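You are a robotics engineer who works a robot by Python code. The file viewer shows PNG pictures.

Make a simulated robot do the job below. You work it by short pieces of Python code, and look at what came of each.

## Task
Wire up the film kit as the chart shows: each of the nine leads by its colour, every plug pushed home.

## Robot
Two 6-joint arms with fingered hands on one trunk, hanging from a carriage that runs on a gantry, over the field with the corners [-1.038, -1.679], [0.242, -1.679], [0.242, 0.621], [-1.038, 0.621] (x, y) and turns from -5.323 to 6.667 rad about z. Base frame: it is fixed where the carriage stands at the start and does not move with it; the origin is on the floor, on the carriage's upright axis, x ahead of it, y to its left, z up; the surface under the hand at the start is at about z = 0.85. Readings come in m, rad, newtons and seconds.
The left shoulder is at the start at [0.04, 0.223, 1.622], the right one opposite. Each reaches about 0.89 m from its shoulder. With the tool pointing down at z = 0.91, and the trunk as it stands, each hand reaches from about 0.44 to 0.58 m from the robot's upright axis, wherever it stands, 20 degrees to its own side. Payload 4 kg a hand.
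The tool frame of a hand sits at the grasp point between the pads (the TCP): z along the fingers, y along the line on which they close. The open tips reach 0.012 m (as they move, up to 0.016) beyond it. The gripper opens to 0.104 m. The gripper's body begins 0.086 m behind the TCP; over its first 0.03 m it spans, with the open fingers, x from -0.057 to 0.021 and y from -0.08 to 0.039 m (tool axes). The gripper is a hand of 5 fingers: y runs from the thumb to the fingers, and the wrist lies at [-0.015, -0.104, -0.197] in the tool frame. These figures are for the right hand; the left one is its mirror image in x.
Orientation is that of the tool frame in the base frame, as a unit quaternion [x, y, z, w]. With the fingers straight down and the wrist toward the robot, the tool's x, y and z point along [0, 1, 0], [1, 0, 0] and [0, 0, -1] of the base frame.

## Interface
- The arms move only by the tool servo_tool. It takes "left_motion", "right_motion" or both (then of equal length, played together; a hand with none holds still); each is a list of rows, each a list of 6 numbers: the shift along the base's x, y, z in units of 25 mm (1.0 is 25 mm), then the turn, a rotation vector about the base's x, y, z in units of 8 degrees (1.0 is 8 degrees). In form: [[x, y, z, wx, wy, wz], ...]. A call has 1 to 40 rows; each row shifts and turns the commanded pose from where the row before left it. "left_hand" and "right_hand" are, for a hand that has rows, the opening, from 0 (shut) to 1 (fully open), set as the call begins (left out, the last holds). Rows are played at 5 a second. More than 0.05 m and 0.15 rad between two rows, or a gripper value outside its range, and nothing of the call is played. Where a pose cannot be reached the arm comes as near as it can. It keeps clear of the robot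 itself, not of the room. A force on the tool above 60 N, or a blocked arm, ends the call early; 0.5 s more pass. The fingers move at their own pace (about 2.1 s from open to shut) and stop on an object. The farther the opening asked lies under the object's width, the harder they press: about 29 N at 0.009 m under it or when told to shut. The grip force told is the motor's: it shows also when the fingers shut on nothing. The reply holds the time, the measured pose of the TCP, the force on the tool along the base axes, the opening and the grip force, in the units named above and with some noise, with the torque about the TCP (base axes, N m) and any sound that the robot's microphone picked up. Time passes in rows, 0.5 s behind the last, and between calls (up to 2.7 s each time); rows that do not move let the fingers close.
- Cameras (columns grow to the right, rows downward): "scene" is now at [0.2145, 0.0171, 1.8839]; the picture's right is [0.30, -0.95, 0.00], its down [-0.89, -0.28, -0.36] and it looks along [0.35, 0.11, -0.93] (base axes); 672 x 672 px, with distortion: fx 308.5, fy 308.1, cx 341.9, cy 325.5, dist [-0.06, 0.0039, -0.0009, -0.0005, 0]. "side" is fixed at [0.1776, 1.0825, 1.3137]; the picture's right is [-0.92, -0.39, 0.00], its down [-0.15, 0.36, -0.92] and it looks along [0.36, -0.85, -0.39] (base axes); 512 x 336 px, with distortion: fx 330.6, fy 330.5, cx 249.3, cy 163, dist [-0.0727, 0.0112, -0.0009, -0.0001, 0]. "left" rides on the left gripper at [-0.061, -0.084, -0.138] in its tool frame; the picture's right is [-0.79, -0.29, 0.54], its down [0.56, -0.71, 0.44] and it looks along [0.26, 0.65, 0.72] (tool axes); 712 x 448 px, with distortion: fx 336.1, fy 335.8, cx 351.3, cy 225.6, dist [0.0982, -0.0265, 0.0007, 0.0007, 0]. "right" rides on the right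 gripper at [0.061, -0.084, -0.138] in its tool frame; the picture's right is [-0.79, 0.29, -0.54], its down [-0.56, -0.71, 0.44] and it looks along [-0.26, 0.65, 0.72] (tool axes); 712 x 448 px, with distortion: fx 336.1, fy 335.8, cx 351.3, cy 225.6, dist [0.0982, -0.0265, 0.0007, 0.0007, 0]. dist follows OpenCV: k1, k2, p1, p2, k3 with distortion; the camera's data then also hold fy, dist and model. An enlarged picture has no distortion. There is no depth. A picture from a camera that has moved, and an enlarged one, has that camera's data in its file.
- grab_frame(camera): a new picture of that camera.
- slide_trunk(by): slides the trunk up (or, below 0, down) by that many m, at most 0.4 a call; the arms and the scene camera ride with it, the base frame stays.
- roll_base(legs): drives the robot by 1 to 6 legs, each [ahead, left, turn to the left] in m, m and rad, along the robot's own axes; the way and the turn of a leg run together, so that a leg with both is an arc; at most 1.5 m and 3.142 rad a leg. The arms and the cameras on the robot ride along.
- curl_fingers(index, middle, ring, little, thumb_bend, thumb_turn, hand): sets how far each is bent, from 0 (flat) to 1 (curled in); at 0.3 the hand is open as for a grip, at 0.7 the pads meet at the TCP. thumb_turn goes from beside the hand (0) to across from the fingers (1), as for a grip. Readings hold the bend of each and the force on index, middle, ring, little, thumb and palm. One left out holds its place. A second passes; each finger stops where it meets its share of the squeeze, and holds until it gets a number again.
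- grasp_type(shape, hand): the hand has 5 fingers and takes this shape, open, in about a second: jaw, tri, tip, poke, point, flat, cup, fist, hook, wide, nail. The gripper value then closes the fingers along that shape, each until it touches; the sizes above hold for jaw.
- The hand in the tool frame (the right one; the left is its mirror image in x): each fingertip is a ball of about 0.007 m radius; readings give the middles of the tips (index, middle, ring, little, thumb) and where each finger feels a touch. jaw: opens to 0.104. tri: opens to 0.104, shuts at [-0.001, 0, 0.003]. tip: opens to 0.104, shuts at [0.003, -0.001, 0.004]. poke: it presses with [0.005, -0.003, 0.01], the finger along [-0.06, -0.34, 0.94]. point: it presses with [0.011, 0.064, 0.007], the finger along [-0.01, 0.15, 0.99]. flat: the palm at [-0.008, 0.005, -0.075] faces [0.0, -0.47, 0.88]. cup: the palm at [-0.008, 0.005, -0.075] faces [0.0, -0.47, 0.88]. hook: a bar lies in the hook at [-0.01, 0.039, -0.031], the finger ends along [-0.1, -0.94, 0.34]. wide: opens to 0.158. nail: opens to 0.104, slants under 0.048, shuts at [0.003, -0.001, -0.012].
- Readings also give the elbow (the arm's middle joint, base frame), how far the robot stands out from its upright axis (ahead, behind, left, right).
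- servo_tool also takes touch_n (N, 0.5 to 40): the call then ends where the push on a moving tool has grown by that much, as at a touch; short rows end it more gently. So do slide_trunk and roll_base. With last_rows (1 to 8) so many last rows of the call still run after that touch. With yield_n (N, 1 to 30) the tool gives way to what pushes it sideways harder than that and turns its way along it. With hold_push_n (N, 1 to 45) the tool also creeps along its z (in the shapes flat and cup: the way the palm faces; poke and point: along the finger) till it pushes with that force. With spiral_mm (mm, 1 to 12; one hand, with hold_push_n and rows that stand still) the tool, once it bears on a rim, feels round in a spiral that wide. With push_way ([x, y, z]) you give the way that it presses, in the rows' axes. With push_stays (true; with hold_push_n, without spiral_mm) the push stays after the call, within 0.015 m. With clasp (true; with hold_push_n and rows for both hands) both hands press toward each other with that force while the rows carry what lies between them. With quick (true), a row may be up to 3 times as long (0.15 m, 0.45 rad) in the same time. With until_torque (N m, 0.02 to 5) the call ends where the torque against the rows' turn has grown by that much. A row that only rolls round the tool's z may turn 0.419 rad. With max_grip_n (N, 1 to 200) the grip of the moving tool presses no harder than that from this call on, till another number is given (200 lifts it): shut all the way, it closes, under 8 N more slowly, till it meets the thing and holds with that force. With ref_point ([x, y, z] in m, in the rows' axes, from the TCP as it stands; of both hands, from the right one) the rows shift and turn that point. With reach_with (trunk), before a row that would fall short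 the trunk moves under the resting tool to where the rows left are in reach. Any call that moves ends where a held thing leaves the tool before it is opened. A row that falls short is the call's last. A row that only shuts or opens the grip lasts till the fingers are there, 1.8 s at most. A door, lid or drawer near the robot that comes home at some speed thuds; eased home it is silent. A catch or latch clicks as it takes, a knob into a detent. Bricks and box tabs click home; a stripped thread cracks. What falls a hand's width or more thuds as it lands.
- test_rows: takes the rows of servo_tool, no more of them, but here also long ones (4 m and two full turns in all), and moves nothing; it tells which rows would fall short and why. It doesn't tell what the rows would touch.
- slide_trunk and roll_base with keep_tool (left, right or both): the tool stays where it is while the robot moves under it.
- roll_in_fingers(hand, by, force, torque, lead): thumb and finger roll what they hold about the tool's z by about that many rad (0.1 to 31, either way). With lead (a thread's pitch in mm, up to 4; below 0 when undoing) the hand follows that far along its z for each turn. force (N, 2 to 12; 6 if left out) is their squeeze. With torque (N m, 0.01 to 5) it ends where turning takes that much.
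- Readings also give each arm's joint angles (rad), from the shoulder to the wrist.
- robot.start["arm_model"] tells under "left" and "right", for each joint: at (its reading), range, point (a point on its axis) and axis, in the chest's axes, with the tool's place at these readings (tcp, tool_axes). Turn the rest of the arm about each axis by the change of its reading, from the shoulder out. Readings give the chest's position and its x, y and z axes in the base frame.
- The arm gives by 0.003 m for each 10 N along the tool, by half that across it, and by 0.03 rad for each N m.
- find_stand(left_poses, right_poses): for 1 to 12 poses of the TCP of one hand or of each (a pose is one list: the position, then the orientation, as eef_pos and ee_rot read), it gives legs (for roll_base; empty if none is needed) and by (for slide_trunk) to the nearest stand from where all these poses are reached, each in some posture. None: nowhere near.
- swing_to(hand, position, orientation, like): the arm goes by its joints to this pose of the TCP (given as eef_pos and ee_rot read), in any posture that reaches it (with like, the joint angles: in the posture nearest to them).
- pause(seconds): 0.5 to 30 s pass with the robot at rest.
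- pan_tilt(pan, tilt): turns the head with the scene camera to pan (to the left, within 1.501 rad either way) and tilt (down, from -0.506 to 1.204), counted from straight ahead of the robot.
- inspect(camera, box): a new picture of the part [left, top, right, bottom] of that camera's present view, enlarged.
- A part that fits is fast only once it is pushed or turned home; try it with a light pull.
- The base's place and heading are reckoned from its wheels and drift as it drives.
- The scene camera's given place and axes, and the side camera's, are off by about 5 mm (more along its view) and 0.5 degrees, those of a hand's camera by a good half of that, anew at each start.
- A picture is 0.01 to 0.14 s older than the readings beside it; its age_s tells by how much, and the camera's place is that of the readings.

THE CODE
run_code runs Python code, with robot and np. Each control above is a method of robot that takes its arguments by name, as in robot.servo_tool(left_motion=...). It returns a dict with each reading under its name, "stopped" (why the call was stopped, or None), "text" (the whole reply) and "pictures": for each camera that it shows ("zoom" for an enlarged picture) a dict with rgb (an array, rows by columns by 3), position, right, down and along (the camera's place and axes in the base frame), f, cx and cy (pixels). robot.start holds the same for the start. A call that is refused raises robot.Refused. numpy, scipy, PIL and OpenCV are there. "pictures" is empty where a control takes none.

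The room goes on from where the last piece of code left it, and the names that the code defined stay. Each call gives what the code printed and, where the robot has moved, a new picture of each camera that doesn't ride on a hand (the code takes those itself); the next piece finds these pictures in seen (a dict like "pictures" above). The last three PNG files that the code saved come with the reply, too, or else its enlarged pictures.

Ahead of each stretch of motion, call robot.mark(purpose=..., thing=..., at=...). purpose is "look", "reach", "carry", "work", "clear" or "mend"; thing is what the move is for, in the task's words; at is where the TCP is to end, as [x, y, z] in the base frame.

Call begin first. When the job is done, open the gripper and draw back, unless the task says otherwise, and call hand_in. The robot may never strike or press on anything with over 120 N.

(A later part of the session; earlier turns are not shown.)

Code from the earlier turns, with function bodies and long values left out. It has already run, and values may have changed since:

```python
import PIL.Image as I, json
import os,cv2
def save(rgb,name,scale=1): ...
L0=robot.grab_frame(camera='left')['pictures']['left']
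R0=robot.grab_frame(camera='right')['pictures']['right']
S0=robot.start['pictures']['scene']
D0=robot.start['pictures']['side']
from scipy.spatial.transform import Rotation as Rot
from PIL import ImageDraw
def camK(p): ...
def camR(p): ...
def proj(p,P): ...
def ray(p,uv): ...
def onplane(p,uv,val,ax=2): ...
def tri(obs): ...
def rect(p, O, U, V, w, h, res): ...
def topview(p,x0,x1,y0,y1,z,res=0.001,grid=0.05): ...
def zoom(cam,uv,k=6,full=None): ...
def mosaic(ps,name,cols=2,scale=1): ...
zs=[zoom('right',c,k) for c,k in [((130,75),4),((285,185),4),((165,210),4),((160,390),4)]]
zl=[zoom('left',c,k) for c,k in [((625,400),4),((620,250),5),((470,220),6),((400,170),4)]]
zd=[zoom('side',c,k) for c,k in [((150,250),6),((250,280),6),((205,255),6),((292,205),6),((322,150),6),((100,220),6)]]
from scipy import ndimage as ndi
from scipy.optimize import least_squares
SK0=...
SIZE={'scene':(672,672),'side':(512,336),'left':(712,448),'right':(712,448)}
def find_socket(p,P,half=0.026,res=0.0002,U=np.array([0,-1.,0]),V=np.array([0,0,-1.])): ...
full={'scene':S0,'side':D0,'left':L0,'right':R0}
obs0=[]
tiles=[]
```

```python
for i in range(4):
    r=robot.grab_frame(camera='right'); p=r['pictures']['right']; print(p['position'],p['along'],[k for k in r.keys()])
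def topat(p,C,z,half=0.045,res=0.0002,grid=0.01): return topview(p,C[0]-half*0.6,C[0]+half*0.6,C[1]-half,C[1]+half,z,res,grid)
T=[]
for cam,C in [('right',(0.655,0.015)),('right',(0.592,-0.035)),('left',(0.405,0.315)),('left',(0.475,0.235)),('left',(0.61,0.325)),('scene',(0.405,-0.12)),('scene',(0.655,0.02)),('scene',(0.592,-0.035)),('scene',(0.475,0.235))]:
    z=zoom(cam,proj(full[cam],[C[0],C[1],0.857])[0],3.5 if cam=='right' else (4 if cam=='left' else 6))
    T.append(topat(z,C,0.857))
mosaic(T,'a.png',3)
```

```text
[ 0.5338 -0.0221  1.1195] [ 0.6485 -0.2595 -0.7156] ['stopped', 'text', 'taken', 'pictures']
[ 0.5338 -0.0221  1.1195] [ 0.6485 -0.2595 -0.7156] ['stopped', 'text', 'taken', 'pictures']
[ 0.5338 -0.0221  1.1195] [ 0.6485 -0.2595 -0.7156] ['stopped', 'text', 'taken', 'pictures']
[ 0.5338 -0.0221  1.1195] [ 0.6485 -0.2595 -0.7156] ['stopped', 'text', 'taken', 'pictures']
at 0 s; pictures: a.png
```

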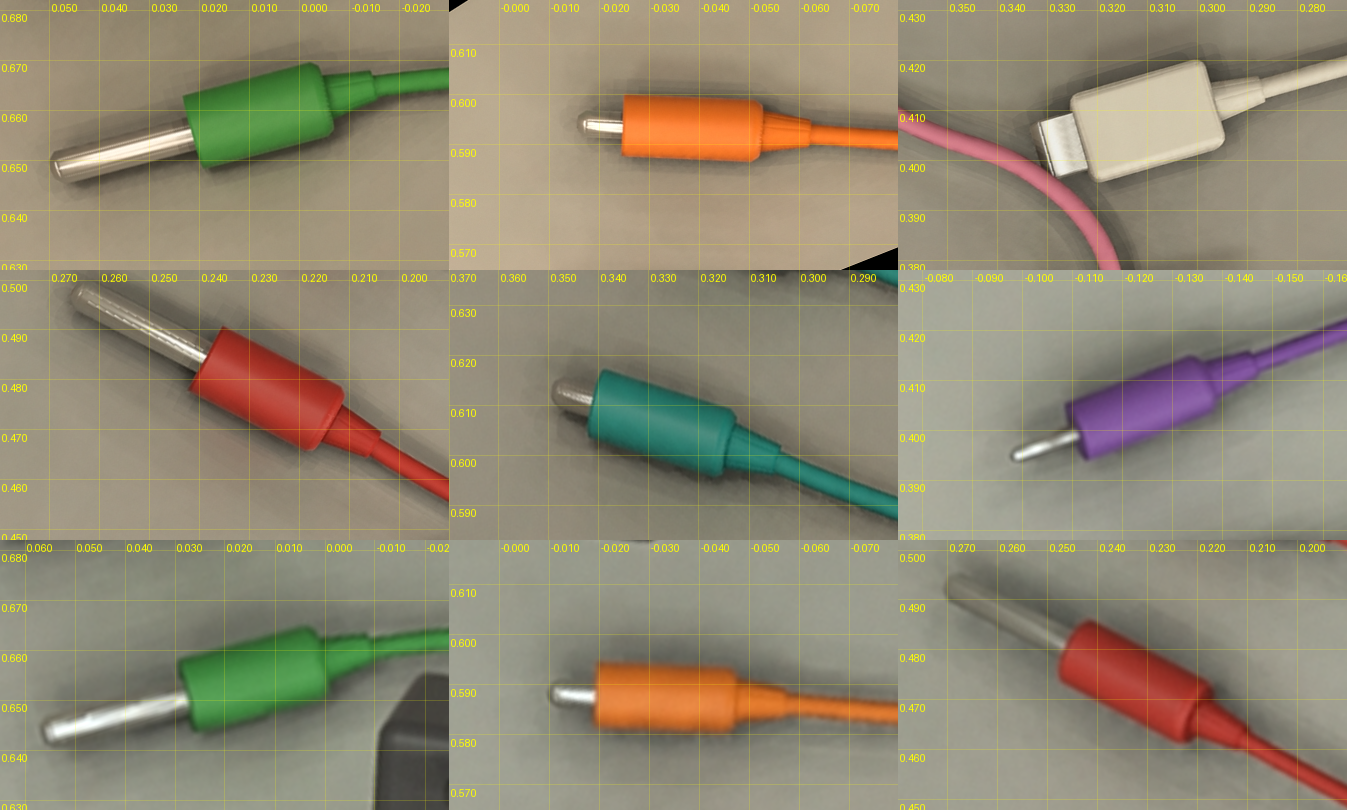

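```python
from scipy.spatial import ConvexHull
HUE={'red':2,'yellow':48,'green':115,'purple':278,'blue':218,'orange':24,'pink':345,'teal':172}
KIND={'red':'jack','yellow':'jack','green':'jack','purple':'mini','blue':'hdmi','white':'usb','orange':'dc','pink':'dc','teal':'dc'}
DIM={'jack':dict(r=.007,L=.028,pr=.003175,pl=.030),'dc':dict(r=.006,L=.028,pr=.00275,pl=.0095),'mini':dict(r=.0055,L=.028,pr=.00175,pl=.014),
     'usb':dict(w=.009,h=.005,L=.026,pw=.006,ph=.00225,pl=.009),'hdmi':dict(w=.0105,h=.0055,L=.028,pw=.007,ph=.00225,pl=.009)}
def ring(x,r,n=28): a=np.linspace(0,2*np.pi,n,endpoint=False); return np.stack([np.full(n,x),r*np.cos(a),r*np.sin(a)],1)
def rbox(x0,x1,w,h,b):
    P=[]
    for sx,x in ((-1,x0),(1,x1)):
        for sy in (-1,1):
            for sz in (-1,1):
                c=np.array([x-sx*b,sy*(w-b),sz*(h-b)])
                for v in [(1,0,0),(0,1,0),(0,0,1),(.707,.707,0),(.707,0,.707),(0,.707,.707),(.577,.577,.577)]: P.append(c+b*np.array(v)*[sx,sy,sz])
    return np.array(P)
def parts(d):
    # origin: centre of the body's front face; +x toward the pin's tip
    L=d['L']
    if 'r' in d:
        body=np.vstack([ring(0,d['r']),ring(-L+.0015,d['r']),ring(-L,d['r']-.0015)])
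        pin=np.vstack([ring(0,d['pr']),ring(d['pl']-d['pr']*.8,d['pr']),ring(d['pl'],d['pr']*.4)])
    else:
        body=rbox(-L,0,d['w'],d['h'],.0015); pin=rbox(0,d['pl'],d['pw'],d['ph'],.0003)
    rel=np.vstack([ring(-L,.0037),ring(-L-.010,.0026)])
    return body,rel,pin
def colourness(rgb,col):
    f=cv2.GaussianBlur(rgb.astype('float32')/255,(0,0),0.7)
    if col=='white':
        return None
    hsv=cv2.cvtColor(f,cv2.COLOR_RGB2HSV); dh=np.abs((hsv[...,0]-HUE[col]+180)%360-180)
    s0={'pink':0.27,'orange':0.5,'yellow':0.5,'red':0.42}.get(col,0.33)
    w={'orange':14,'yellow':14,'red':14,'pink':22}.get(col,35)
    return ((dh<w)&(hsv[...,1]>s0)&(hsv[...,2]>0.08))
def contour_pts(p,col):
    m=colourness(p['rgb'],col).astype('uint8')
    m=cv2.morphologyEx(m,cv2.MORPH_CLOSE,np.ones((3,3),'uint8'))
    m=ndi.binary_fill_holes(m).astype('float32')
    m=cv2.resize(cv2.GaussianBlur(m,(0,0),0.8),None,fx=3,fy=3,interpolation=cv2.INTER_LINEAR)>0.5
    cs,_=cv2.findContours(m.astype('uint8'),cv2.RETR_EXTERNAL,cv2.CHAIN_APPROX_NONE)
    cs=[c[::3,0] for c in cs if len(c)>60]
    if not cs: return np.zeros((0,2))
    P=(np.vstack(cs)+0.5)/3-0.5; H,W=p['rgb'].shape[:2]
    return P[(P[:,0]>2)&(P[:,1]>2)&(P[:,0]<W-3)&(P[:,1]<H-3)]
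def sdist(uv,Q):
    e=ConvexHull(uv).equations; return (Q@e[:,:2].T+e[:,2]).max(1)
def plugR(yaw,pitch,roll=0): return Rot.from_euler('ZYX',[yaw,-pitch,roll]).as_matrix()
def sil_res(p,Q,o,R,pt):
    a=sdist(proj(p,o+pt[0]@R.T),Q); b=sdist(proj(p,o+pt[1]@R.T),Q)
    s=np.dot(o-p['position'],p['along'])/p['f']*1000
    return np.minimum(a,b)*s   # mm
def sel(p,Q,o,R,pt,gate):
    s=np.dot(o-p['position'],p['along'])/p['f']*1000
    a=sdist(proj(p,o+pt[0]@R.T),Q)*s
    r=sil_res(p,Q,o,R,pt)
    end=proj(p,o+R@np.array([pt[1][:,0].min(),0,0]))[0]
    return Q[(np.abs(r)<gate)&((np.linalg.norm(Q-end,axis=1)*s>4.5)|(a<0.5))&(a<10)]
def fit_plug(views,col,o,yaw,pitch=0,roll=0,free='xyzap',gates=(6,3,1.5,0.8),dims=None,prior=None):
    pt=parts(dims or DIM[KIND[col]]); Qs=[contour_pts(p,col) for p in views]
    x=np.array([*o,yaw,pitch,roll],float); idx=['xyzapr'.index(c) for c in free]; sc=np.array([1e-3]*3+[.05]*3)
    for g in gates:
        S=[sel(p,Q,x[:3],plugR(*x[3:]),pt,g) for p,Q in zip(views,Qs)]; x0=x.copy()
        def f(v):
            y=x0.copy(); y[idx]+=v*sc[idx]; R=plugR(*y[3:])
            return np.concatenate([sil_res(p,Q,y[:3],R,pt)*np.sqrt(200/max(len(Q),200)) for p,Q in zip(views,S) if len(Q)]+[v*0.02])
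        s=least_squares(f,np.zeros(len(idx)),loss='cauchy',f_scale=g/5,diff_step=None,x_scale=1.0); x[idx]+=s.x*sc[idx]
    return x,[(len(Q),round(float(np.median(np.abs(sil_res(p,Q,x[:3],plugR(*x[3:]),pt)))),2) if len(Q) else None) for p,Q in zip(views,S)]
def overlay(p,col,x,dims=None,crop=None):
    im=p['rgb'].astype('uint8').copy(); R=plugR(*x[3:])
    for P in parts(dims or DIM[KIND[col]]):
        uv=proj(p,x[:3]+P@R.T); h=uv[ConvexHull(uv).vertices]
        cv2.polylines(im,[(h*16).astype('int32')],True,(0,255,255),1,cv2.LINE_AA,4)
    if crop:
        c=proj(p,x[:3]+R@[-0.005,0,0])[0]; s=p['f']/np.dot(x[:3]-p['position'],p['along'])*0.045
        M=np.array([[crop/2/s,0,crop/2-c[0]*crop/2/s],[0,crop/2/s,crop/2-c[1]*crop/2/s]])
        im=cv2.warpAffine(im,M,(crop,crop),flags=cv2.INTER_CUBIC)
    return im
# first guesses (front face centre, yaw) in the hand cameras' frame
G={('green',0):(0.6545,0.0205,104),('green',1):(0.698,0.032,104),('orange',0):(0.593,-0.025,88),('orange',1):(0.548,-0.024,88),('red',0):(0.484,0.238,62),('red',1):(0.527,0.225,62),('teal',0):(0.610,0.340,73),('teal',1):(0.654,0.327,73),
   ('purple',0):(0.404,-0.117,110),('purple',1):(0.362,-0.131,110)}
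OFF={'right':(0,0),'left':(0,0),'scene':(-0.004,0.007),'side':(0.0,-0.012)}
VIS={'green':['right','scene','side'],'orange':['right','scene','side'],'red':['left','scene','side'],'teal':['left','scene','side'],'purple':['scene']}
PO=[];T=[]
for (col,k),(gx,gy,ga) in G.items():
    for cam in VIS[col]:
        zc=0.85+DIM[KIND[col]]['r']-(0.005 if cam=='side' else 0)
        o=np.array([gx+OFF[cam][0],gy+OFF[cam][1]*(cam!='side'),zc])
        z=zoom(cam,proj(full[cam],o-0.014*np.array([np.cos(np.radians(ga)),np.sin(np.radians(ga)),0]))[0],3.5 if cam=='right' else 6)
        try:
            x,q=fit_plug([z],col,o,np.radians(ga),free='xya',gates=(10,6,3,1.5,.8))
            print(col,k,cam,x[:3],round(np.degrees(x[3]),1),q); PO.append((col,k,cam,z,x)); T.append(overlay(z,col,x,crop=230))
        except Exception as e: print(col,k,cam,e)
mosaic(T,'a.png',6)
```

```text
green 0 right [0.6554 0.0216 0.857 ] 104.7 [(393, 0.1)]
green 0 scene [0.6508 0.0276 0.857 ] 104.2 [(132, 0.17)]
green 0 side [0.6473 0.0364 0.852 ] 104.7 [(45, 0.08)]
green 1 right [0.6972 0.0325 0.857 ] 104.7 [(352, 0.13)]
green 1 scene [0.6933 0.0388 0.857 ] 104.8 [(132, 0.2)]
green 1 side [0.6897 0.047  0.852 ] 107.8 [(58, 0.19)]
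orange 0 right [ 0.5943 -0.0246  0.856 ] 87.3 [(391, 0.14)]
orange 0 scene [ 0.5885 -0.0193  0.856 ] 87.7 [(131, 0.19)]
orange 0 side [ 0.5859 -0.0107  0.851 ] 88.0 [(63, 0.14)]
orange 1 right [ 0.5509 -0.0228  0.856 ] 87.5 [(476, 0.17)]
orange 1 scene [ 0.5444 -0.0174  0.856 ] 87.2 [(133, 0.23)]
orange 1 side [ 0.5423 -0.0097  0.851 ] 87.5 [(65, 0.11)]
red 0 left [0.4843 0.2389 0.857 ] 62.8 [(660, 0.06)]
red 0 scene [0.4797 0.2443 0.857 ] 62.4 [(113, 0.1)]
red 0 side [0.4773 0.2474 0.852 ] 66.3 [(116, 0.19)]
red 1 left [0.5251 0.2216 0.857 ] 63.9 [(594, 0.09)]
red 1 scene [0.5208 0.227  0.857 ] 64.1 [(114, 0.15)]
red 1 side [0.5185 0.231  0.852 ] 63.9 [(114, 0.25)]
teal 0 left [0.6109 0.3405 0.856 ] 72.4 [(369, 0.04)]
teal 0 scene [0.6063 0.3462 0.856 ] 72.4 [(109, 0.12)]
teal 0 side [0.6045 0.3486 0.851 ] 72.5 [(108, 0.13)]
teal 1 left [0.6532 0.3273 0.856 ] 72.3 [(347, 0.04)]
teal 1 scene [0.6483 0.3326 0.856 ] 72.4 [(109, 0.1)]
teal 1 side [0.6467 0.3356 0.851 ] 72.3 [(110, 0.14)]
purple 0 scene [ 0.4001 -0.1117  0.8555] 111.2 [(141, 0.17)]
purple 1 scene [ 0.3588 -0.1275  0.8555] 111.5 [(139, 0.18)]
at 0 s; pictures: a.png
```

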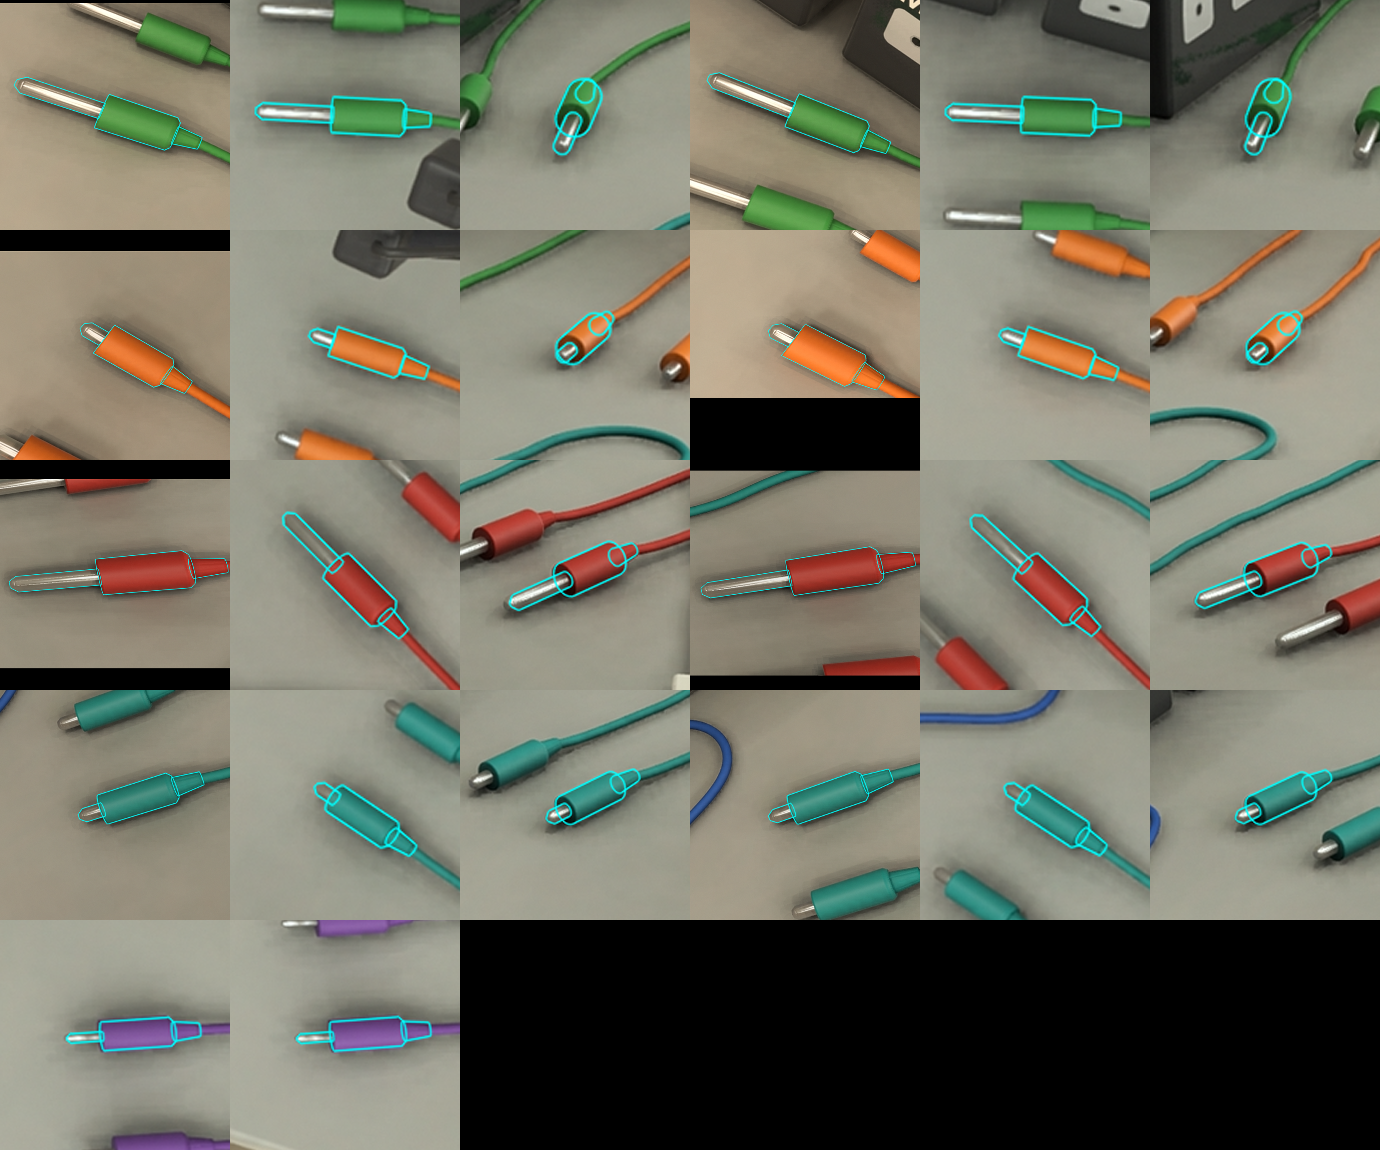

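```python
def strip(p): return {k:v for k,v in p.items() if k!='rgb'}
def corr(p,c):
    # c: offset of the camera in its own axes (3 shift, 3 turn)
    M=camR(p); q=dict(p); q['position']=np.array(p['position'])+M.T@c[:3]
    M2=(M.T@Rot.from_rotvec(c[3:]).as_matrix()).T; q['right'],q['down'],q['along']=M2; return q
pobs=[((col,k),cam,strip(z),proj(z,x[:3]+plugR(*x[3:])@[-0.014,0,0])[0],x[:3]+plugR(*x[3:])@[-0.014,0,0]) for col,k,cam,z,x in PO if col!='purple']
CAMS=['scene','side','left','right']; SN=[n for n in SK0 if any(o[1]==n for o in obs0)]; PN=sorted(set(o[0] for o in pobs))
def unpack(v):
    C={c:v[6*i:6*i+6] for i,c in enumerate(CAMS)}; X0,sl,Z0,ZT=v[24:28]; ys=v[28:28+len(SN)]; pp=v[28+len(SN):].reshape(-1,2)
    return C,{n:np.array([X0+sl*y,y,Z0]) for n,y in zip(SN,ys)},{n:np.array([*q,ZT+DIM[KIND[n[0]]]['r']]) for n,q in zip(PN,pp)},ZT
def fba(v):
    C,S,P,ZT=unpack(v); r=[]
    for cam,n,z,uv in obs0: r+=list((proj(corr(z,C[cam]),S[n])[0]-uv)/(0.4 if cam in('scene','side') else 0.8))
    for n,cam,z,uv,_ in pobs: r+=list((proj(corr(z,C[cam]),P[n])[0]-uv)/(0.7 if cam in('scene','side') else 1.5))
    for c in CAMS:
        k=1 if c in('scene','side') else .6
        r+=list(C[c][:3]/(np.array([.003,.003,.005])*k))+list(C[c][3:]/(0.006*k))
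    r.append(v[25]/0.002)
    return np.array(r)
v0=np.concatenate([np.zeros(24),[0.739,0,0.886,0.85],[SK0[n] for n in SN],np.concatenate([[o[4][:2] for o in pobs if o[0]==n][0] for n in PN])])
s=least_squares(fba,v0,x_scale=1e-3,loss='soft_l1'); CAL,SK,PP,ZT=unpack(s.x)
print(np.sqrt(np.mean(s.fun**2)),s.x[24:28]); 
for c in CAMS: print(c,CAL[c])
for n in SK: print(n,SK[n])
cov=np.linalg.inv(s.jac.T@s.jac); print(np.sqrt(np.diag(cov))[:30])
AM=robot.start['arm_model']
def fk(q,hand='right',pts=False):
    m=AM[hand]; R=np.eye(3); t=np.zeros(3); P=[]
    for i in range(7):
        p=np.array(m['point'][i]); P.append(R@p+t)
        if i==2: continue
        a=np.array(m['axis'][i]); Ri=Rot.from_rotvec(a/np.linalg.norm(a)*(q[i]-m['at'][i])).as_matrix()
        t=t+R@(p-Ri@p); R=R@Ri
    o=(R@np.array(m['tcp'])+t, R@Rot.from_matrix(np.array(m['tool_axes']).T).as_matrix())
    return o+(np.array(P),) if pts else o
def ik(pos,Rm,base,q0=None,hand='right'):
    # base=(x,y,heading,chest z)
    Rb=Rot.from_euler('z',base[2]).as_matrix(); p=Rb.T@(np.array(pos)-[base[0],base[1],base[3]]); Rt=Rb.T@Rm
    rg=np.array(AM[hand]['range']); ii=[0,1,3,4,5,6]
    q0=np.array([0.3,0.1,0,1.2,0,-0.7,0] if q0 is None else q0,float)
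    def f(v):
        q=np.zeros(7); q[ii]=v; a,b=fk(q,hand); return np.r_[(a-p)*5,Rot.from_matrix(b@Rt.T).as_rotvec()]
    s=least_squares(f,np.clip(q0[ii],rg[ii,0]+1e-3,rg[ii,1]-1e-3),bounds=(rg[ii,0],rg[ii,1])); q=np.zeros(7); q[ii]=s.x
    return q,float(np.linalg.norm(s.fun))
def toolR(yaw,tilt,lean=0):
    # plug direction yaw (deg), hand leaning back from the pin by tilt, rolled about the plug by lean (+ toward the thumb's side)
    return Rot.from_euler('z',yaw,degrees=True).as_matrix()@Rot.from_euler('x',-lean,degrees=True).as_matrix()@Rot.from_euler('y',-tilt,degrees=True).as_matrix()@np.diag([1.,-1,-1])
print(toolR(90,0)); print(toolR(0,25))
for base in [(0.12,0.3,0,1.42),(0.2,0.3,0,1.45),(0.15,0.3,-0.4,1.42)]:
    print(base)
    for pos,yaw in [((0.59,-0.03,0.86),88),((0.36,-0.13,0.86),110),((0.65,0.33,0.86),72),((0.5,0.23,0.86),62)]+[((0.715,y,0.886),0) for y in (-0.29,-0.15,0,0.15,0.3,0.45)]:
        q,e=ik(pos,toolR(yaw,25),base); print(pos,yaw,q.round(2),round(e,3))
```

```text
0.3669548797570506 [0.7383 0.0003 0.8867 0.8466]
scene [ 0.0047  0.0014  0.0005  0.0035  0.0013 -0.0021]
side [-0.0036 -0.      0.0031  0.0056  0.0004 -0.0001]
left [-0.0006  0.0018  0.001  -0.0009  0.0008 -0.0024]
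right [ 0.0007 -0.     -0.0024  0.002  -0.0009 -0.0007]
MIC1 [0.7385 0.6833 0.8867]
MIC2 [0.7385 0.608  0.8867]
MIC3 [0.7385 0.5327 0.8867]
IN1 [0.7385 0.4573 0.8867]
IN2 [0.7384 0.4142 0.8867]
IN3 [0.7384 0.371  0.8867]
OUT [0.7384 0.3218 0.8867]
MDC [0.7384 0.2765 0.8867]
DC1 [0.7384 0.2122 0.8867]
DC2 [0.7384 0.17   0.8867]
DC3 [0.7383 0.1278 0.8867]
PUSB [0.7383 0.0826 0.8867]
CMIC [0.7383 0.0112 0.8867]
CDC [ 0.7383 -0.032   0.8867]
CVID [ 0.7383 -0.0793  0.8867]
NDC [ 0.7382 -0.2515  0.8867]
[0.0027 0.003  0.0032 0.0029 0.002  0.0015 0.0026 0.0022 0.0041 0.001  0.0017 0.0019 0.0016 0.0019 0.002  0.0025 0.0024 0.0014 0.0017 0.0015 0.0025 0.0033 0.0028 0.0015
 0.0027 0.0015 0.0025 0.0026 0.0026 0.0024]
[[ 0.  1.  0.]
 [ 1. -0.  0.]
 [ 0.  0. -1.]]
[[ 0.9063  0.      0.4226]
 [ 0.     -1.      0.    ]
 [ 0.4226  0.     -0.9063]]
(0.12, 0.3, 0, 1.42)
(0.59, -0.03, 0.86) 88 [-0.04  0.39  0.    1.57  0.82 -0.87  0.01] 0.0
(0.36, -0.13, 0.86) 110 [-0.67  1.05  0.    1.68  1.99 -0.59 -0.85] 0.0
(0.65, 0.33, 0.86) 72 [ 0.18 -0.4   0.    1.17 -0.07 -0.64  0.38] 0.233
(0.5, 0.23, 0.86) 62 [-0.35 -0.4   0.    1.78 -0.04 -0.67  0.33] 0.193
(0.715, -0.29, 0.886) 0 [ 0.57  0.35  0.    0.55 -0.46 -0.72  1.88] 0.0
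(0.715, -0.15, 0.886) 0 [ 0.4   0.14  0.    0.93 -0.62 -1.    1.95] 0.0
(0.715, 0, 0.886) 0 [ 0.37 -0.13  0.    0.98 -0.9  -1.11  2.07] 0.0
(0.715, 0.15, 0.886) 0 [ 0.44 -0.37  0.    0.75 -1.17 -1.18  2.31] 0.0
(0.715, 0.3, 0.886) 0 [ 0.74 -0.4   0.    0.03 -1.37 -0.91  2.82] 0.402
(0.715, 0.45, 0.886) 0 [ 0.67 -0.4   0.    0.03 -1.68 -0.5   3.  ] 0.839
(0.2, 0.3, 0, 1.45)
(0.59, -0.03, 0.86) 88 [-0.27  0.43  0.    1.67  0.87 -0.73 -0.01] 0.0
(0.36, -0.13, 0.86) 110 [-0.81  1.03  0.    1.6   2.25 -0.56 -1.2 ] 0.0
(0.65, 0.33, 0.86) 72 [-0.05 -0.4   0.    1.35  0.11 -0.6   0.16] 0.287
(0.5, 0.23, 0.86) 62 [-0.56 -0.4   0.    1.81  0.13 -0.51  0.16] 0.196
(0.715, -0.29, 0.886) 0 [ 0.24  0.4   0.    0.93 -0.36 -0.8   1.9 ] 0.0
(0.715, -0.15, 0.886) 0 [ 0.14  0.16  0.    1.19 -0.59 -1.01  1.97] 0.0
(0.715, 0, 0.886) 0 [ 0.13 -0.15  0.    1.21 -0.93 -1.09  2.06] 0.0
(0.715, 0.15, 0.886) 0 [ 0.17 -0.4   0.    1.   -1.24 -1.12  2.28] 0.036
(0.715, 0.3, 0.886) 0 [ 0.58 -0.4   0.    0.03 -1.58 -0.95  3.  ] 0.486
(0.715, 0.45, 0.886) 0 [ 0.57 -0.4   0.    0.03 -1.71 -0.5   3.  ] 0.885
(0.15, 0.3, -0.4, 1.42)
(0.59, -0.03, 0.86) 88 [ 0.27 -0.03  0.    1.31  0.6  -1.12 -0.36] 0.0
(0.36, -0.13, 0.86) 110 [-0.08  0.53  0.    1.58  1.28 -1.3  -0.73] 0.0
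(0.65, 0.33, 0.86) 72 [ 0.63 -0.4   0.    0.03  2.66 -0.19 -2.43] 0.421
(0.5, 0.23, 0.86) 62 [-0.3  -0.4   0.    1.65  0.56 -0.81 -0.37] 0.433
(0.715, -0.29, 0.886) 0 [ 0.9   0.02  0.    0.03 -1.04 -0.46  2.15] 0.134
(0.715, -0.15, 0.886) 0 [ 0.7  -0.19  0.    0.4  -1.03 -0.76  2.06] 0.0
(0.715, 0, 0.886) 0 [ 0.57 -0.4   0.    0.48 -1.25 -0.89  2.2 ] 0.05
(0.715, 0.15, 0.886) 0 [ 0.63 -0.4   0.    0.03 -1.93 -0.64  3.  ] 0.475
(0.715, 0.3, 0.886) 0 [ 0.9  -0.4   0.    0.03  2.7   0.57 -1.4 ] 0.763
(0.715, 0.45, 0.886) 0 [ 0.66 -0.4   0.    0.03  2.86 -0.01 -1.71] 1.201
at 0 s; pictures: none, as the robot has not moved
```

```python
S0c=corr(S0,CAL['scene'])
for uv in [(117,331),(0,285),(192,203),(541,293),(523,484),(672,515)]: print(uv,onplane(S0c,uv,0.847),onplane(S0c,uv,0.75))
RG=np.array(AM['right']['range']); II=[0,1,3,4,5,6]
def margin(q): 
    m=np.minimum(q-RG[:,0],RG[:,1]-q); return min(m[0],m[1]*2,m[3]-0.35,m[4],m[5],m[6],abs(q[5]))
def stand_score(base,poses):
    out=[]
    for pos,Rm in poses:
        q,e=ik(pos,Rm,base); out.append(margin(q)-e*5)
    return min(out)
poses=[((0.594,-0.04,0.854),toolR(87,25)),((0.551,-0.04,0.854),toolR(87,25)),((0.72,0.212,0.887),toolR(0,25)),((0.72,0.2765,0.887),toolR(0,25)),((0.66,0.2765,0.92),toolR(0,25))]
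res=[]
for bx in (0.15,0.2):
  for by in (0.3,0.4,0.5,0.6):
    for h in (0,0.3,0.6):
      for z in (1.42,1.47):
        res.append((round(stand_score((bx,by,h,z),poses),2),bx,by,h,z))
print(sorted(res)[::-1][:14])
poses=[((0.42,0.66,0.854),toolR(60,25)),((0.72,0.683,0.887),toolR(0,25)),((0.72,0.457,0.887),toolR(0,25)),((0.38,0.68,0.854),toolR(60,25))]
res=[]
for bx in (0.05,0.14,0.23):
  for by in (0.5,0.61):
    for h in (0.6,0.9,1.2,1.5):
      for z in (1.42,1.47):
        res.append((round(stand_score((bx,by,h,z),poses),2),bx,by,h,z))
print(sorted(res)[::-1][:10])
qL=np.array([-0.5,0.15,0,0.75,0.0,-0.3,0.145]); qL0=np.array(robot.start['left_joint angles'])
for t in np.linspace(0,1,6):
    a,b,P=fk(qL0+(qL-qL0)*t,'left',True); print('L',a+[0,0,1.622],P[3]+[0,0,1.622],P[5]+[0,0,1.622])
qR0=np.array(robot.start['right_joint angles']); qR,e=ik((0.594,-0.06,0.95),toolR(87,25),(0.18,0.5,0,1.45)); print(qR,e)
for t in np.linspace(0,1,9):
    a,b,P=fk(qR0+(qR-qR0)*t,'right',True); print('R',a+[0,0,1.622],b[:,2])
```

```text
(117, 331) [0.3311 0.9177 0.847 ] [0.342  1.0025 0.75  ]
(0, 285) [0.3469 1.5321 0.847 ] [0.3592 1.6744 0.75  ]
(192, 203) [0.9557 0.9339 0.847 ] [1.0251 1.0202 0.75  ]
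(541, 293) [ 0.9656 -0.5625  0.847 ] [ 1.0359 -0.6163  0.75  ]
(523, 484) [ 0.268  -0.5634  0.847 ] [ 0.273  -0.6173  0.75  ]
(672, 515) [ 0.302 -1.061  0.847] [ 0.3102 -1.1615  0.75  ]
[(np.float64(0.23), 0.15, 0.5, 0.3, 1.47), (np.float64(0.23), 0.15, 0.4, 0.3, 1.47), (np.float64(0.22), 0.15, 0.4, 0.6, 1.47), (np.float64(0.2), 0.2, 0.5, 0.3, 1.47), (np.float64(0.15), 0.15, 0.5, 0.3, 1.42), (np.float64(0.15), 0.15, 0.4, 0.3, 1.42), (np.float64(0.12), 0.2, 0.4, 0.6, 1.47), (np.float64(0.1), 0.2, 0.5, 0, 1.47), (np.float64(0.1), 0.2, 0.4, 0.3, 1.47), (np.float64(0.09), 0.15, 0.5, 0, 1.42), (np.float64(0.08), 0.2, 0.3, 0.6, 1.47), (np.float64(0.06), 0.2, 0.5, 0.6, 1.42), (np.float64(-0.04), 0.2, 0.5, 0, 1.42), (np.float64(-0.06), 0.15, 0.5, 0, 1.47)]
[(np.float64(0.11), 0.05, 0.61, 0.9, 1.47), (np.float64(0.07), 0.05, 0.5, 1.2, 1.47), (np.float64(-0.17), 0.05, 0.5, 1.2, 1.42), (np.float64(-0.27), 0.05, 0.61, 0.9, 1.42), (np.float64(-0.32), 0.05, 0.61, 1.2, 1.47), (np.float64(-0.57), 0.14, 0.61, 0.9, 1.47), (np.float64(-0.68), 0.05, 0.61, 0.6, 1.47), (np.float64(-0.73), 0.14, 0.61, 0.6, 1.47), (np.float64(-0.77), 0.14, 0.61, 1.2, 1.47), (np.float64(-0.77), 0.05, 0.61, 1.2, 1.42)]
L [0.4496 0.3925 1.132 ] [0.0286 0.3717 1.3104] [0.3447 0.4076 1.3291]
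L [0.3899 0.4148 1.03  ] [0.0041 0.3531 1.304 ] [0.3086 0.4185 1.2384]
L [0.3009 0.4267 0.9377] [-0.021   0.3339  1.3006] [0.2478 0.4208 1.155 ]
L [0.1872 0.4261 0.8635] [-0.0464  0.3144  1.3003] [0.1654 0.4139 1.0858]
L [0.0552 0.4123 0.8139] [-0.0717  0.2945  1.303 ] [0.0662 0.3977 1.0369]
L [-0.0876  0.3853  0.7937] [-0.0965  0.2744  1.3089] [-0.0436  0.3732  1.0128]
[-0.1146  0.9837  0.      1.2835  1.7071 -0.7975 -0.4042] 1.5303955373832783e-14
R [ 0.6171 -0.0838  0.9806] [-0.0002 -0.0004 -1.    ]
R [ 0.6326 -0.1973  0.9689] [ 0.181  -0.0094 -0.9834]
R [ 0.6315 -0.3004  0.9756] [ 0.3544 -0.0145 -0.935 ]
R [ 0.6165 -0.3852  0.9961] [ 0.4905  0.0156 -0.8713]
R [ 0.5905 -0.4483  1.0238] [ 0.563   0.0946 -0.821 ]
R [ 0.5554 -0.4915  1.0522] [ 0.5514  0.2093 -0.8075]
R [ 0.5128 -0.5203  1.0776] [ 0.447   0.325  -0.8334]
R [ 0.4646 -0.5413  1.1001] [ 0.2602  0.4036 -0.8772]
R [ 0.414 -0.56   1.122] [ 0.0221  0.422  -0.9063]
at 0 s; pictures: none, as the robot has not moved
```

```python
LAST=dict(robot.start); LOG=[]
def upd(r,show=True,keys=('right_eef_pos','right_force','right_width','right_gripper_force','right_finger forces')):
    global LAST
    LAST=dict(r); LOG.append({k:v for k,v in r.items() if k!='pictures'})
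    if show: print('t',r.get('time_s'),'stop',r['stopped'],*[f"{k.replace('right_','')}={r.get(k)}" for k in keys])
    return r
def quat(Rm): return [float(v) for v in Rot.from_matrix(Rm).as_quat()]
def fl(v): return [round(float(a),4) for a in v]
ST=(0.14,0.47,0.3,1.47)
hover=np.array([0.594,-0.06,0.95])
qR,e=ik(hover,toolR(87,25),ST); a,b=fk(qR); pR=a+[0,0,1.622]; print(qR,pR)
a2,b2=fk(qL,'left'); pL=a2+[0,0,1.622]
robot.mark(purpose='clear',thing='left arm, out of the way of the leads',at=fl(pL))
r=upd(robot.swing_to(hand='left',position=fl(pL),orientation=quat(b2),like=fl(qL))); print(r['left_eef_pos'],r['left_joint angles'])
robot.mark(purpose='reach',thing='orange lead, first plug',at=fl(hover))
r=upd(robot.swing_to(hand='right',position=fl(pR),orientation=quat(b),like=fl(qR))); print(r['text'])
```

```text
[-0.6442  1.2544  0.      1.1728  2.7128 -0.4882 -0.945 ] [ 0.2771 -0.6405  1.102 ]
t 2.4 stop None eef_pos=[0.6184, -0.0836, 0.9801] force=[0.0, -0.9, -0.3] width=0.1033 gripper_force=0.1 finger forces=[0.1, 0.0, 0.1, 0.0, 0.0, 0.1]
[-0.0876, 0.3858, 0.7928] [-0.501, 0.15, 0.0, 0.749, 0.007, -0.298, 0.138]
t 5.9 stop None eef_pos=[0.2775, -0.6405, 1.1022] force=[1.1, -0.1, 0.6] width=0.1038 gripper_force=0.2 finger forces=[0.0, 0.0, 0.0, 0.0, 0.0, 0.1]
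time_s: 5.9
left_eef_pos: [-0.0887, 0.3844, 0.794]
left_ee_rot: [0.624, 0.704, -0.2, -0.274]
left_force: [0.5, 0.2, 0.3]
left_torque: [0.0, 0.02, -0.02]
left_width: 0.1035
left_gripper_force: 0.1
left_shape: jaw
left_bend: [0.3, 0.3, 0.3, 0.3, 0.3, 0.98]
left_finger forces: [0.0, 0.1, 0.0, 0.0, 0.0, 0.1]
left_fingertips: [[-0.0107, 0.0585, 0.0033], [0.0098, 0.059, 0.0044], [0.0307, 0.059, 0.0005], [0.0552, 0.0549, -0.0179], [-0.0002, -0.0595, 0.0017]]
left_joint angles: [-0.499, 0.15, 0.0, 0.752, 0.01, -0.302, 0.134]
left_elbow: [-0.0968, 0.274, 1.3091]
right_eef_pos: [0.2775, -0.6405, 1.1022]
right_ee_rot: [0.801, 0.559, 0.177, -0.122]
right_force: [1.1, -0.1, 0.6]
right_torque: [-0.01, -0.02, 0.03]
right_width: 0.1038
right_gripper_force: 0.2
right_shape: jaw
right_bend: [0.3, 0.3, 0.3, 0.3, 0.3, 0.98]
right_finger forces: [0.0, 0.0, 0.0, 0.0, 0.0, 0.1]
right_fingertips: [[0.0105, 0.0586, 0.0023], [-0.0101, 0.0587, 0.0046], [-0.0305, 0.0593, -0.0002], [-0.0557, 0.0548, -0.0174], [0.0003, -0.0583, 0.0016]]
right_joint angles: [-0.649, 1.258, 0.0, 1.175, 2.726, -0.483, -0.955]
right_elbow: [-0.0014, -0.5516, 1.5185]
trunk travel left (down, up): [-0.795, 0.005]
robot x, y, heading: [-0.0004, 0.0018, -0.002]
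stands out: [0.346, 0.159, 0.455, 0.737]
chest position: [-0.0, -0.0005, 1.6227]
chest axes: [[1.0, 0.0, 0.0], [0.0, 1.0, -0.0001], [0.0, 0.0001, 1.0]]
head pan, tilt: [0.305, 1.201]
at 6 s; pictures: scene, side
```

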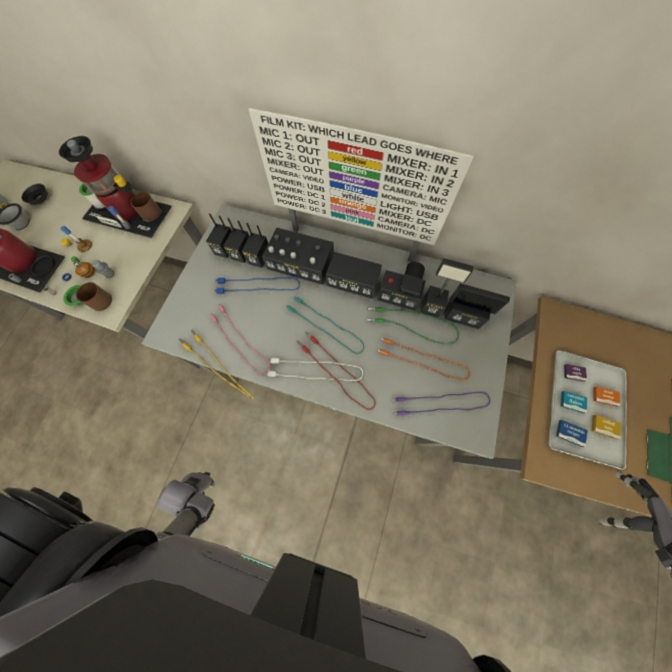

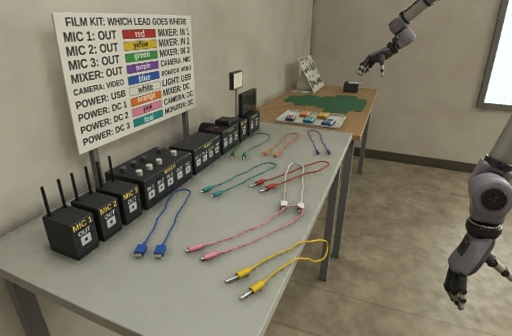

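```python
def zoom_at(cam,P,k=6,base=None):
    p=base or robot.grab_frame(camera=cam)['pictures'][cam]
    return zoom(cam,proj(p,P)[0],k)
sc=seen['scene']; print(strip(sc))
for n,y in (('LUSB',-.16),('NVID',-.30),('NDC',-.25),('CVID',-.08),('MIC1',.683)):
    z=corr(zoom_at('scene',[.738,y,.887],6,sc),CAL['scene']); X,im,d=find_socket(z,[.7383,y,.8867]); print(n,X,d)
    if n not in SK: SK[n]=np.array([.7383,X[1],.8867])
def bench(cal=None,x0=0.24,x1=0.84,y0=-0.46,y1=0.8,res=0.0008,z=0.851,k=3.0,fix=None):
    p=robot.grab_frame(camera='scene')['pictures']['scene']
    f=fix or (lambda q:corr(q,CAL['scene']))
    w=int((y1-y0)/res);h=int((x1-x0)/res)
    out=rect(f(p),[x1,y1,z],[0,-1,0],[-1,0,0],w,h,res)
    for xc in np.arange(x0+0.15,x1,0.3):
        for yc in np.arange(y0+0.16,y1,0.31):
            uv=proj(p,[xc,yc,z])[0]
            if not(0<uv[0]<672 and 0<uv[1]<672): continue
            q=f(zoom('scene',uv,k)); a=rect(q,[x1,y1,z],[0,-1,0],[-1,0,0],w,h,res)
            q2=dict(q); q2['rgb']=np.full_like(q['rgb'],255); m=rect(q2,[x1,y1,z],[0,-1,0],[-1,0,0],w,h,res)[...,0]==255
            m=ndi.binary_erosion(m,iterations=3); out[m]=a[m]
    im=I.fromarray(out); d=ImageDraw.Draw(im,'RGBA')
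    for y in np.arange(np.ceil(y0/.1)*.1,y1,.1):
        u=(y1-y)/res; d.line([u,0,u,h],fill=(255,255,0,45)); d.text((u+2,2),'%.1f'%y,fill=(255,255,0,255))
    for x in np.arange(np.ceil(x0/.1)*.1,x1,.1):
        v=(x1-x)/res; d.line([0,v,w,v],fill=(255,255,0,45)); d.text((2,v+2),'%.1f'%x,fill=(255,255,0,255))
    return im
bench().save('top.png')
for st in [(0.14,0.47,0.3,1.47),(0.14,0.44,0.25,1.47),(0.14,0.46,0.2,1.47)]:
    print(st)
    for pos,Rm in [((0.594,-0.04,0.854),toolR(87,25)),((0.551,-0.04,0.854),toolR(87,25)),((0.72,0.212,0.887),toolR(0,25)),((0.72,0.2765,0.887),toolR(0,25))]: print(ik(pos,Rm,st))
```

```text
{'position': array([0.2145, 0.0171, 1.8839]), 'right': array([ 0.3   , -0.9539,  0.0001]), 'down': array([-0.8891, -0.2796, -0.3623]), 'along': array([ 0.3456,  0.1086, -0.9321]), 'f': 308.5, 'cx': 341.9, 'cy': 325.5, 'fy': 308.1, 'dist': array([-0.06  ,  0.0039, -0.0009, -0.0005,  0.    ]), 'model': 'radial', 'age_s': 0.039}
LUSB [ 0.7383 -0.1608  0.8866] [26.4 22.6 13.6  5.8]
NVID [ 0.7383 -0.3069  0.8864] [26.2 22.8 15.8  5.8]
NDC [ 0.7383 -0.2515  0.8864] [26.2 22.6  6.6  6.4]
CVID [ 0.7383 -0.0794  0.8865] [26.4 22.6 15.6  5.6]
MIC1 [0.7383 0.6831 0.8869] [26.4 22.4  7.4  7.4]
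(0.14, 0.47, 0.3, 1.47)
(array([-0.234 ,  0.9001,  0.    ,  0.8605,  2.1845, -0.6512, -0.8981]), 2.443840894963354e-13)
(array([-0.42  ,  0.9429,  0.    ,  0.9759,  2.3906, -0.5802, -0.9988]), 1.5411310265096548e-09)
(array([ 0.1366,  0.0454,  0.    ,  1.1436, -0.756 , -1.2043,  2.2716]), 1.863891788771625e-15)
(array([ 0.1913, -0.0734,  0.    ,  1.0701, -0.8806, -1.2308,  2.3254]), 2.9028215881555735e-13)
(0.14, 0.44, 0.25, 1.47)
(array([-0.251 ,  0.8543,  0.    ,  1.0671,  1.9366, -0.5601, -0.6676]), 1.4271009819183894e-11)
(array([-0.4223,  0.9056,  0.    ,  1.1749,  2.1174, -0.4741, -0.7564]), 6.731021002450435e-15)
(array([ 0.1992, -0.0512,  0.    ,  1.0615, -0.8613, -1.188 ,  2.2836]), 6.371776317800497e-14)
(array([ 0.2554, -0.1614,  0.    ,  0.9631, -0.9796, -1.2129,  2.3609]), 6.088628105478915e-11)
(0.14, 0.46, 0.2, 1.47)
(array([-0.1099,  0.8207,  0.    ,  0.945 ,  1.8693, -0.6695, -0.7196]), 3.856158454773082e-15)
(array([-0.2988,  0.8748,  0.    ,  1.0833,  2.0195, -0.5794, -0.7559]), 9.4790053458502e-13)
(array([ 0.2235, -0.0547,  0.    ,  1.0279, -0.869 , -1.1497,  2.2577]), 9.622002473681563e-14)
(array([ 0.2709, -0.165 ,  0.    ,  0.9394, -0.9891, -1.1774,  2.3364]), 6.747581045927874e-11)
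at 6 s; pictures: top.png
```

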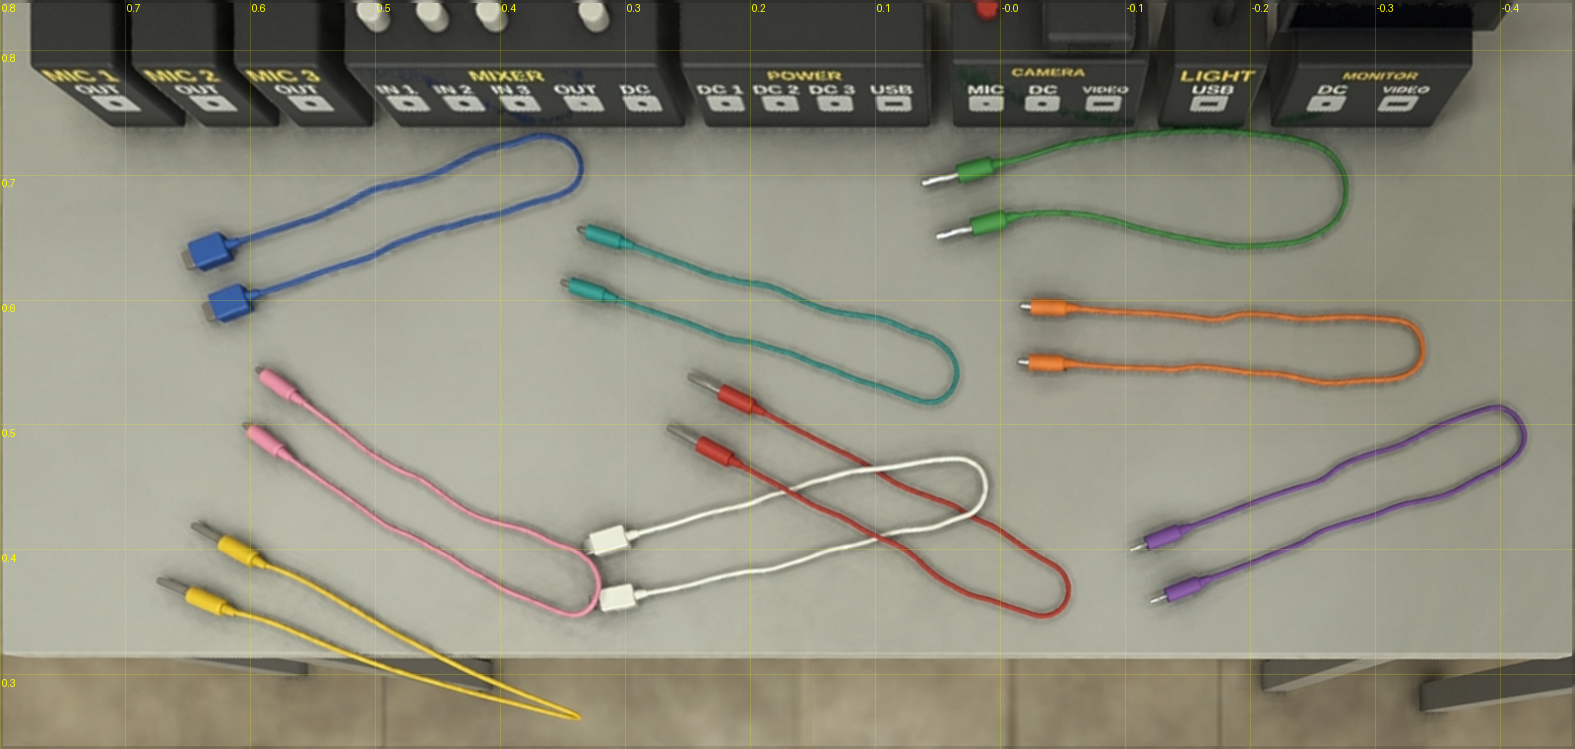

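```python
def drive_to(x,y,h,**kw):
    bx,by,bh=LAST['robot x, y, heading']; th=h-bh
    d=Rot.from_euler('z',-bh).as_matrix()[:2,:2]@np.array([x-bx,y-by])
    if abs(th)>1e-4:
        V=np.array([[np.sin(th),-(1-np.cos(th))],[1-np.cos(th),np.sin(th)]])/th; d=np.linalg.solve(V,d)
    return upd(robot.roll_base(legs=[[float(d[0]),float(d[1]),float(th)]],**kw),keys=('right_eef_pos','right_force','right_width','robot x, y, heading'))
robot.mark(purpose='reach',thing='orange lead, first plug',at=[0.594,-0.04,0.856])
drive_to(0.14,0.46,0.2)
upd(robot.pan_tilt(pan=-0.55,tilt=1.2))
upd(robot.slide_trunk(by=-0.15))
r=upd(robot.grasp_type(shape='nail',hand='right')); print(r['text'])
R1=robot.grab_frame(camera='right')['pictures']['right']; save(R1['rgb'],'a.png',2)
```

```text
t 8.8 stop None eef_pos=[0.5393, -0.1096, 1.1027] force=[-0.2, 0.4, 0.7] width=0.1038 robot x, y, heading=[0.1375, 0.4598, 0.21]
t 10.4 stop None eef_pos=[0.5394, -0.1079, 1.1023] force=[0.4, -1.1, -1.1] width=0.1038 gripper_force=0.1 finger forces=[0.1, 0.0, 0.0, 0.0, 0.1, 0.0]
t 12.8 stop None eef_pos=[0.5408, -0.1085, 0.9525] force=[0.2, -0.7, 0.5] width=0.1038 gripper_force=0.0 finger forces=[0.1, 0.1, 0.1, 0.0, 0.0, 0.1]
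t 13.7 stop None eef_pos=[0.5407, -0.1087, 0.9521] force=[0.7, 0.0, 0.4] width=0.0989 gripper_force=0.0 finger forces=[0.0, 0.0, 0.0, 0.1, 0.1, 0.0]
time_s: 13.7
left_eef_pos: [-0.0326, 0.8177, 0.6441]
left_ee_rot: [0.546, 0.766, -0.228, -0.251]
left_force: [0.0, -0.8, -0.3]
left_torque: [-0.01, 0.02, -0.02]
left_width: 0.1035
left_gripper_force: 0.1
left_shape: jaw
left_bend: [0.3, 0.3, 0.3, 0.3, 0.3, 0.98]
left_finger forces: [0.0, 0.1, 0.0, 0.0, 0.0, 0.0]
left_fingertips: [[-0.0107, 0.0585, 0.0033], [0.0098, 0.059, 0.0044], [0.0307, 0.059, 0.0005], [0.0552, 0.0549, -0.0179], [-0.0002, -0.0595, 0.0017]]
left_joint angles: [-0.496, 0.15, 0.0, 0.742, 0.01, -0.297, 0.134]
left_elbow: [-0.0147, 0.7094, 1.1596]
right_eef_pos: [0.5407, -0.1087, 0.9521]
right_ee_rot: [0.738, 0.639, 0.164, -0.143]
right_force: [0.7, 0.0, 0.4]
right_torque: [-0.01, -0.01, 0.01]
right_width: 0.0989
right_gripper_force: 0.0
right_shape: nail
right_bend: [0.32, 0.9, 0.92, 0.92, 0.3, 0.98]
right_finger forces: [0.0, 0.0, 0.0, 0.1, 0.1, 0.0]
right_fingertips: [[0.0111, 0.0575, 0.0026], [-0.0105, -0.0026, -0.0431], [-0.0262, -0.0078, -0.0505], [-0.0424, -0.0103, -0.0559], [0.0003, -0.0583, 0.0016]]
right_joint angles: [-0.641, 1.251, 0.0, 1.171, 2.707, -0.489, -0.941]
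right_elbow: [0.2534, -0.0782, 1.3666]
trunk travel left (down, up): [-0.645, 0.155]
robot x, y, heading: [0.1376, 0.4603, 0.21]
stands out: [0.345, 0.157, 0.455, 0.738]
chest position: [0.1344, 0.4607, 1.4729]
chest axes: [[0.978, 0.2087, 0.0], [-0.2087, 0.978, 0.0], [0.0, 0.0, 1.0]]
head pan, tilt: [-0.55, 1.201]
at 14 s; pictures: scene, side, a.png
```

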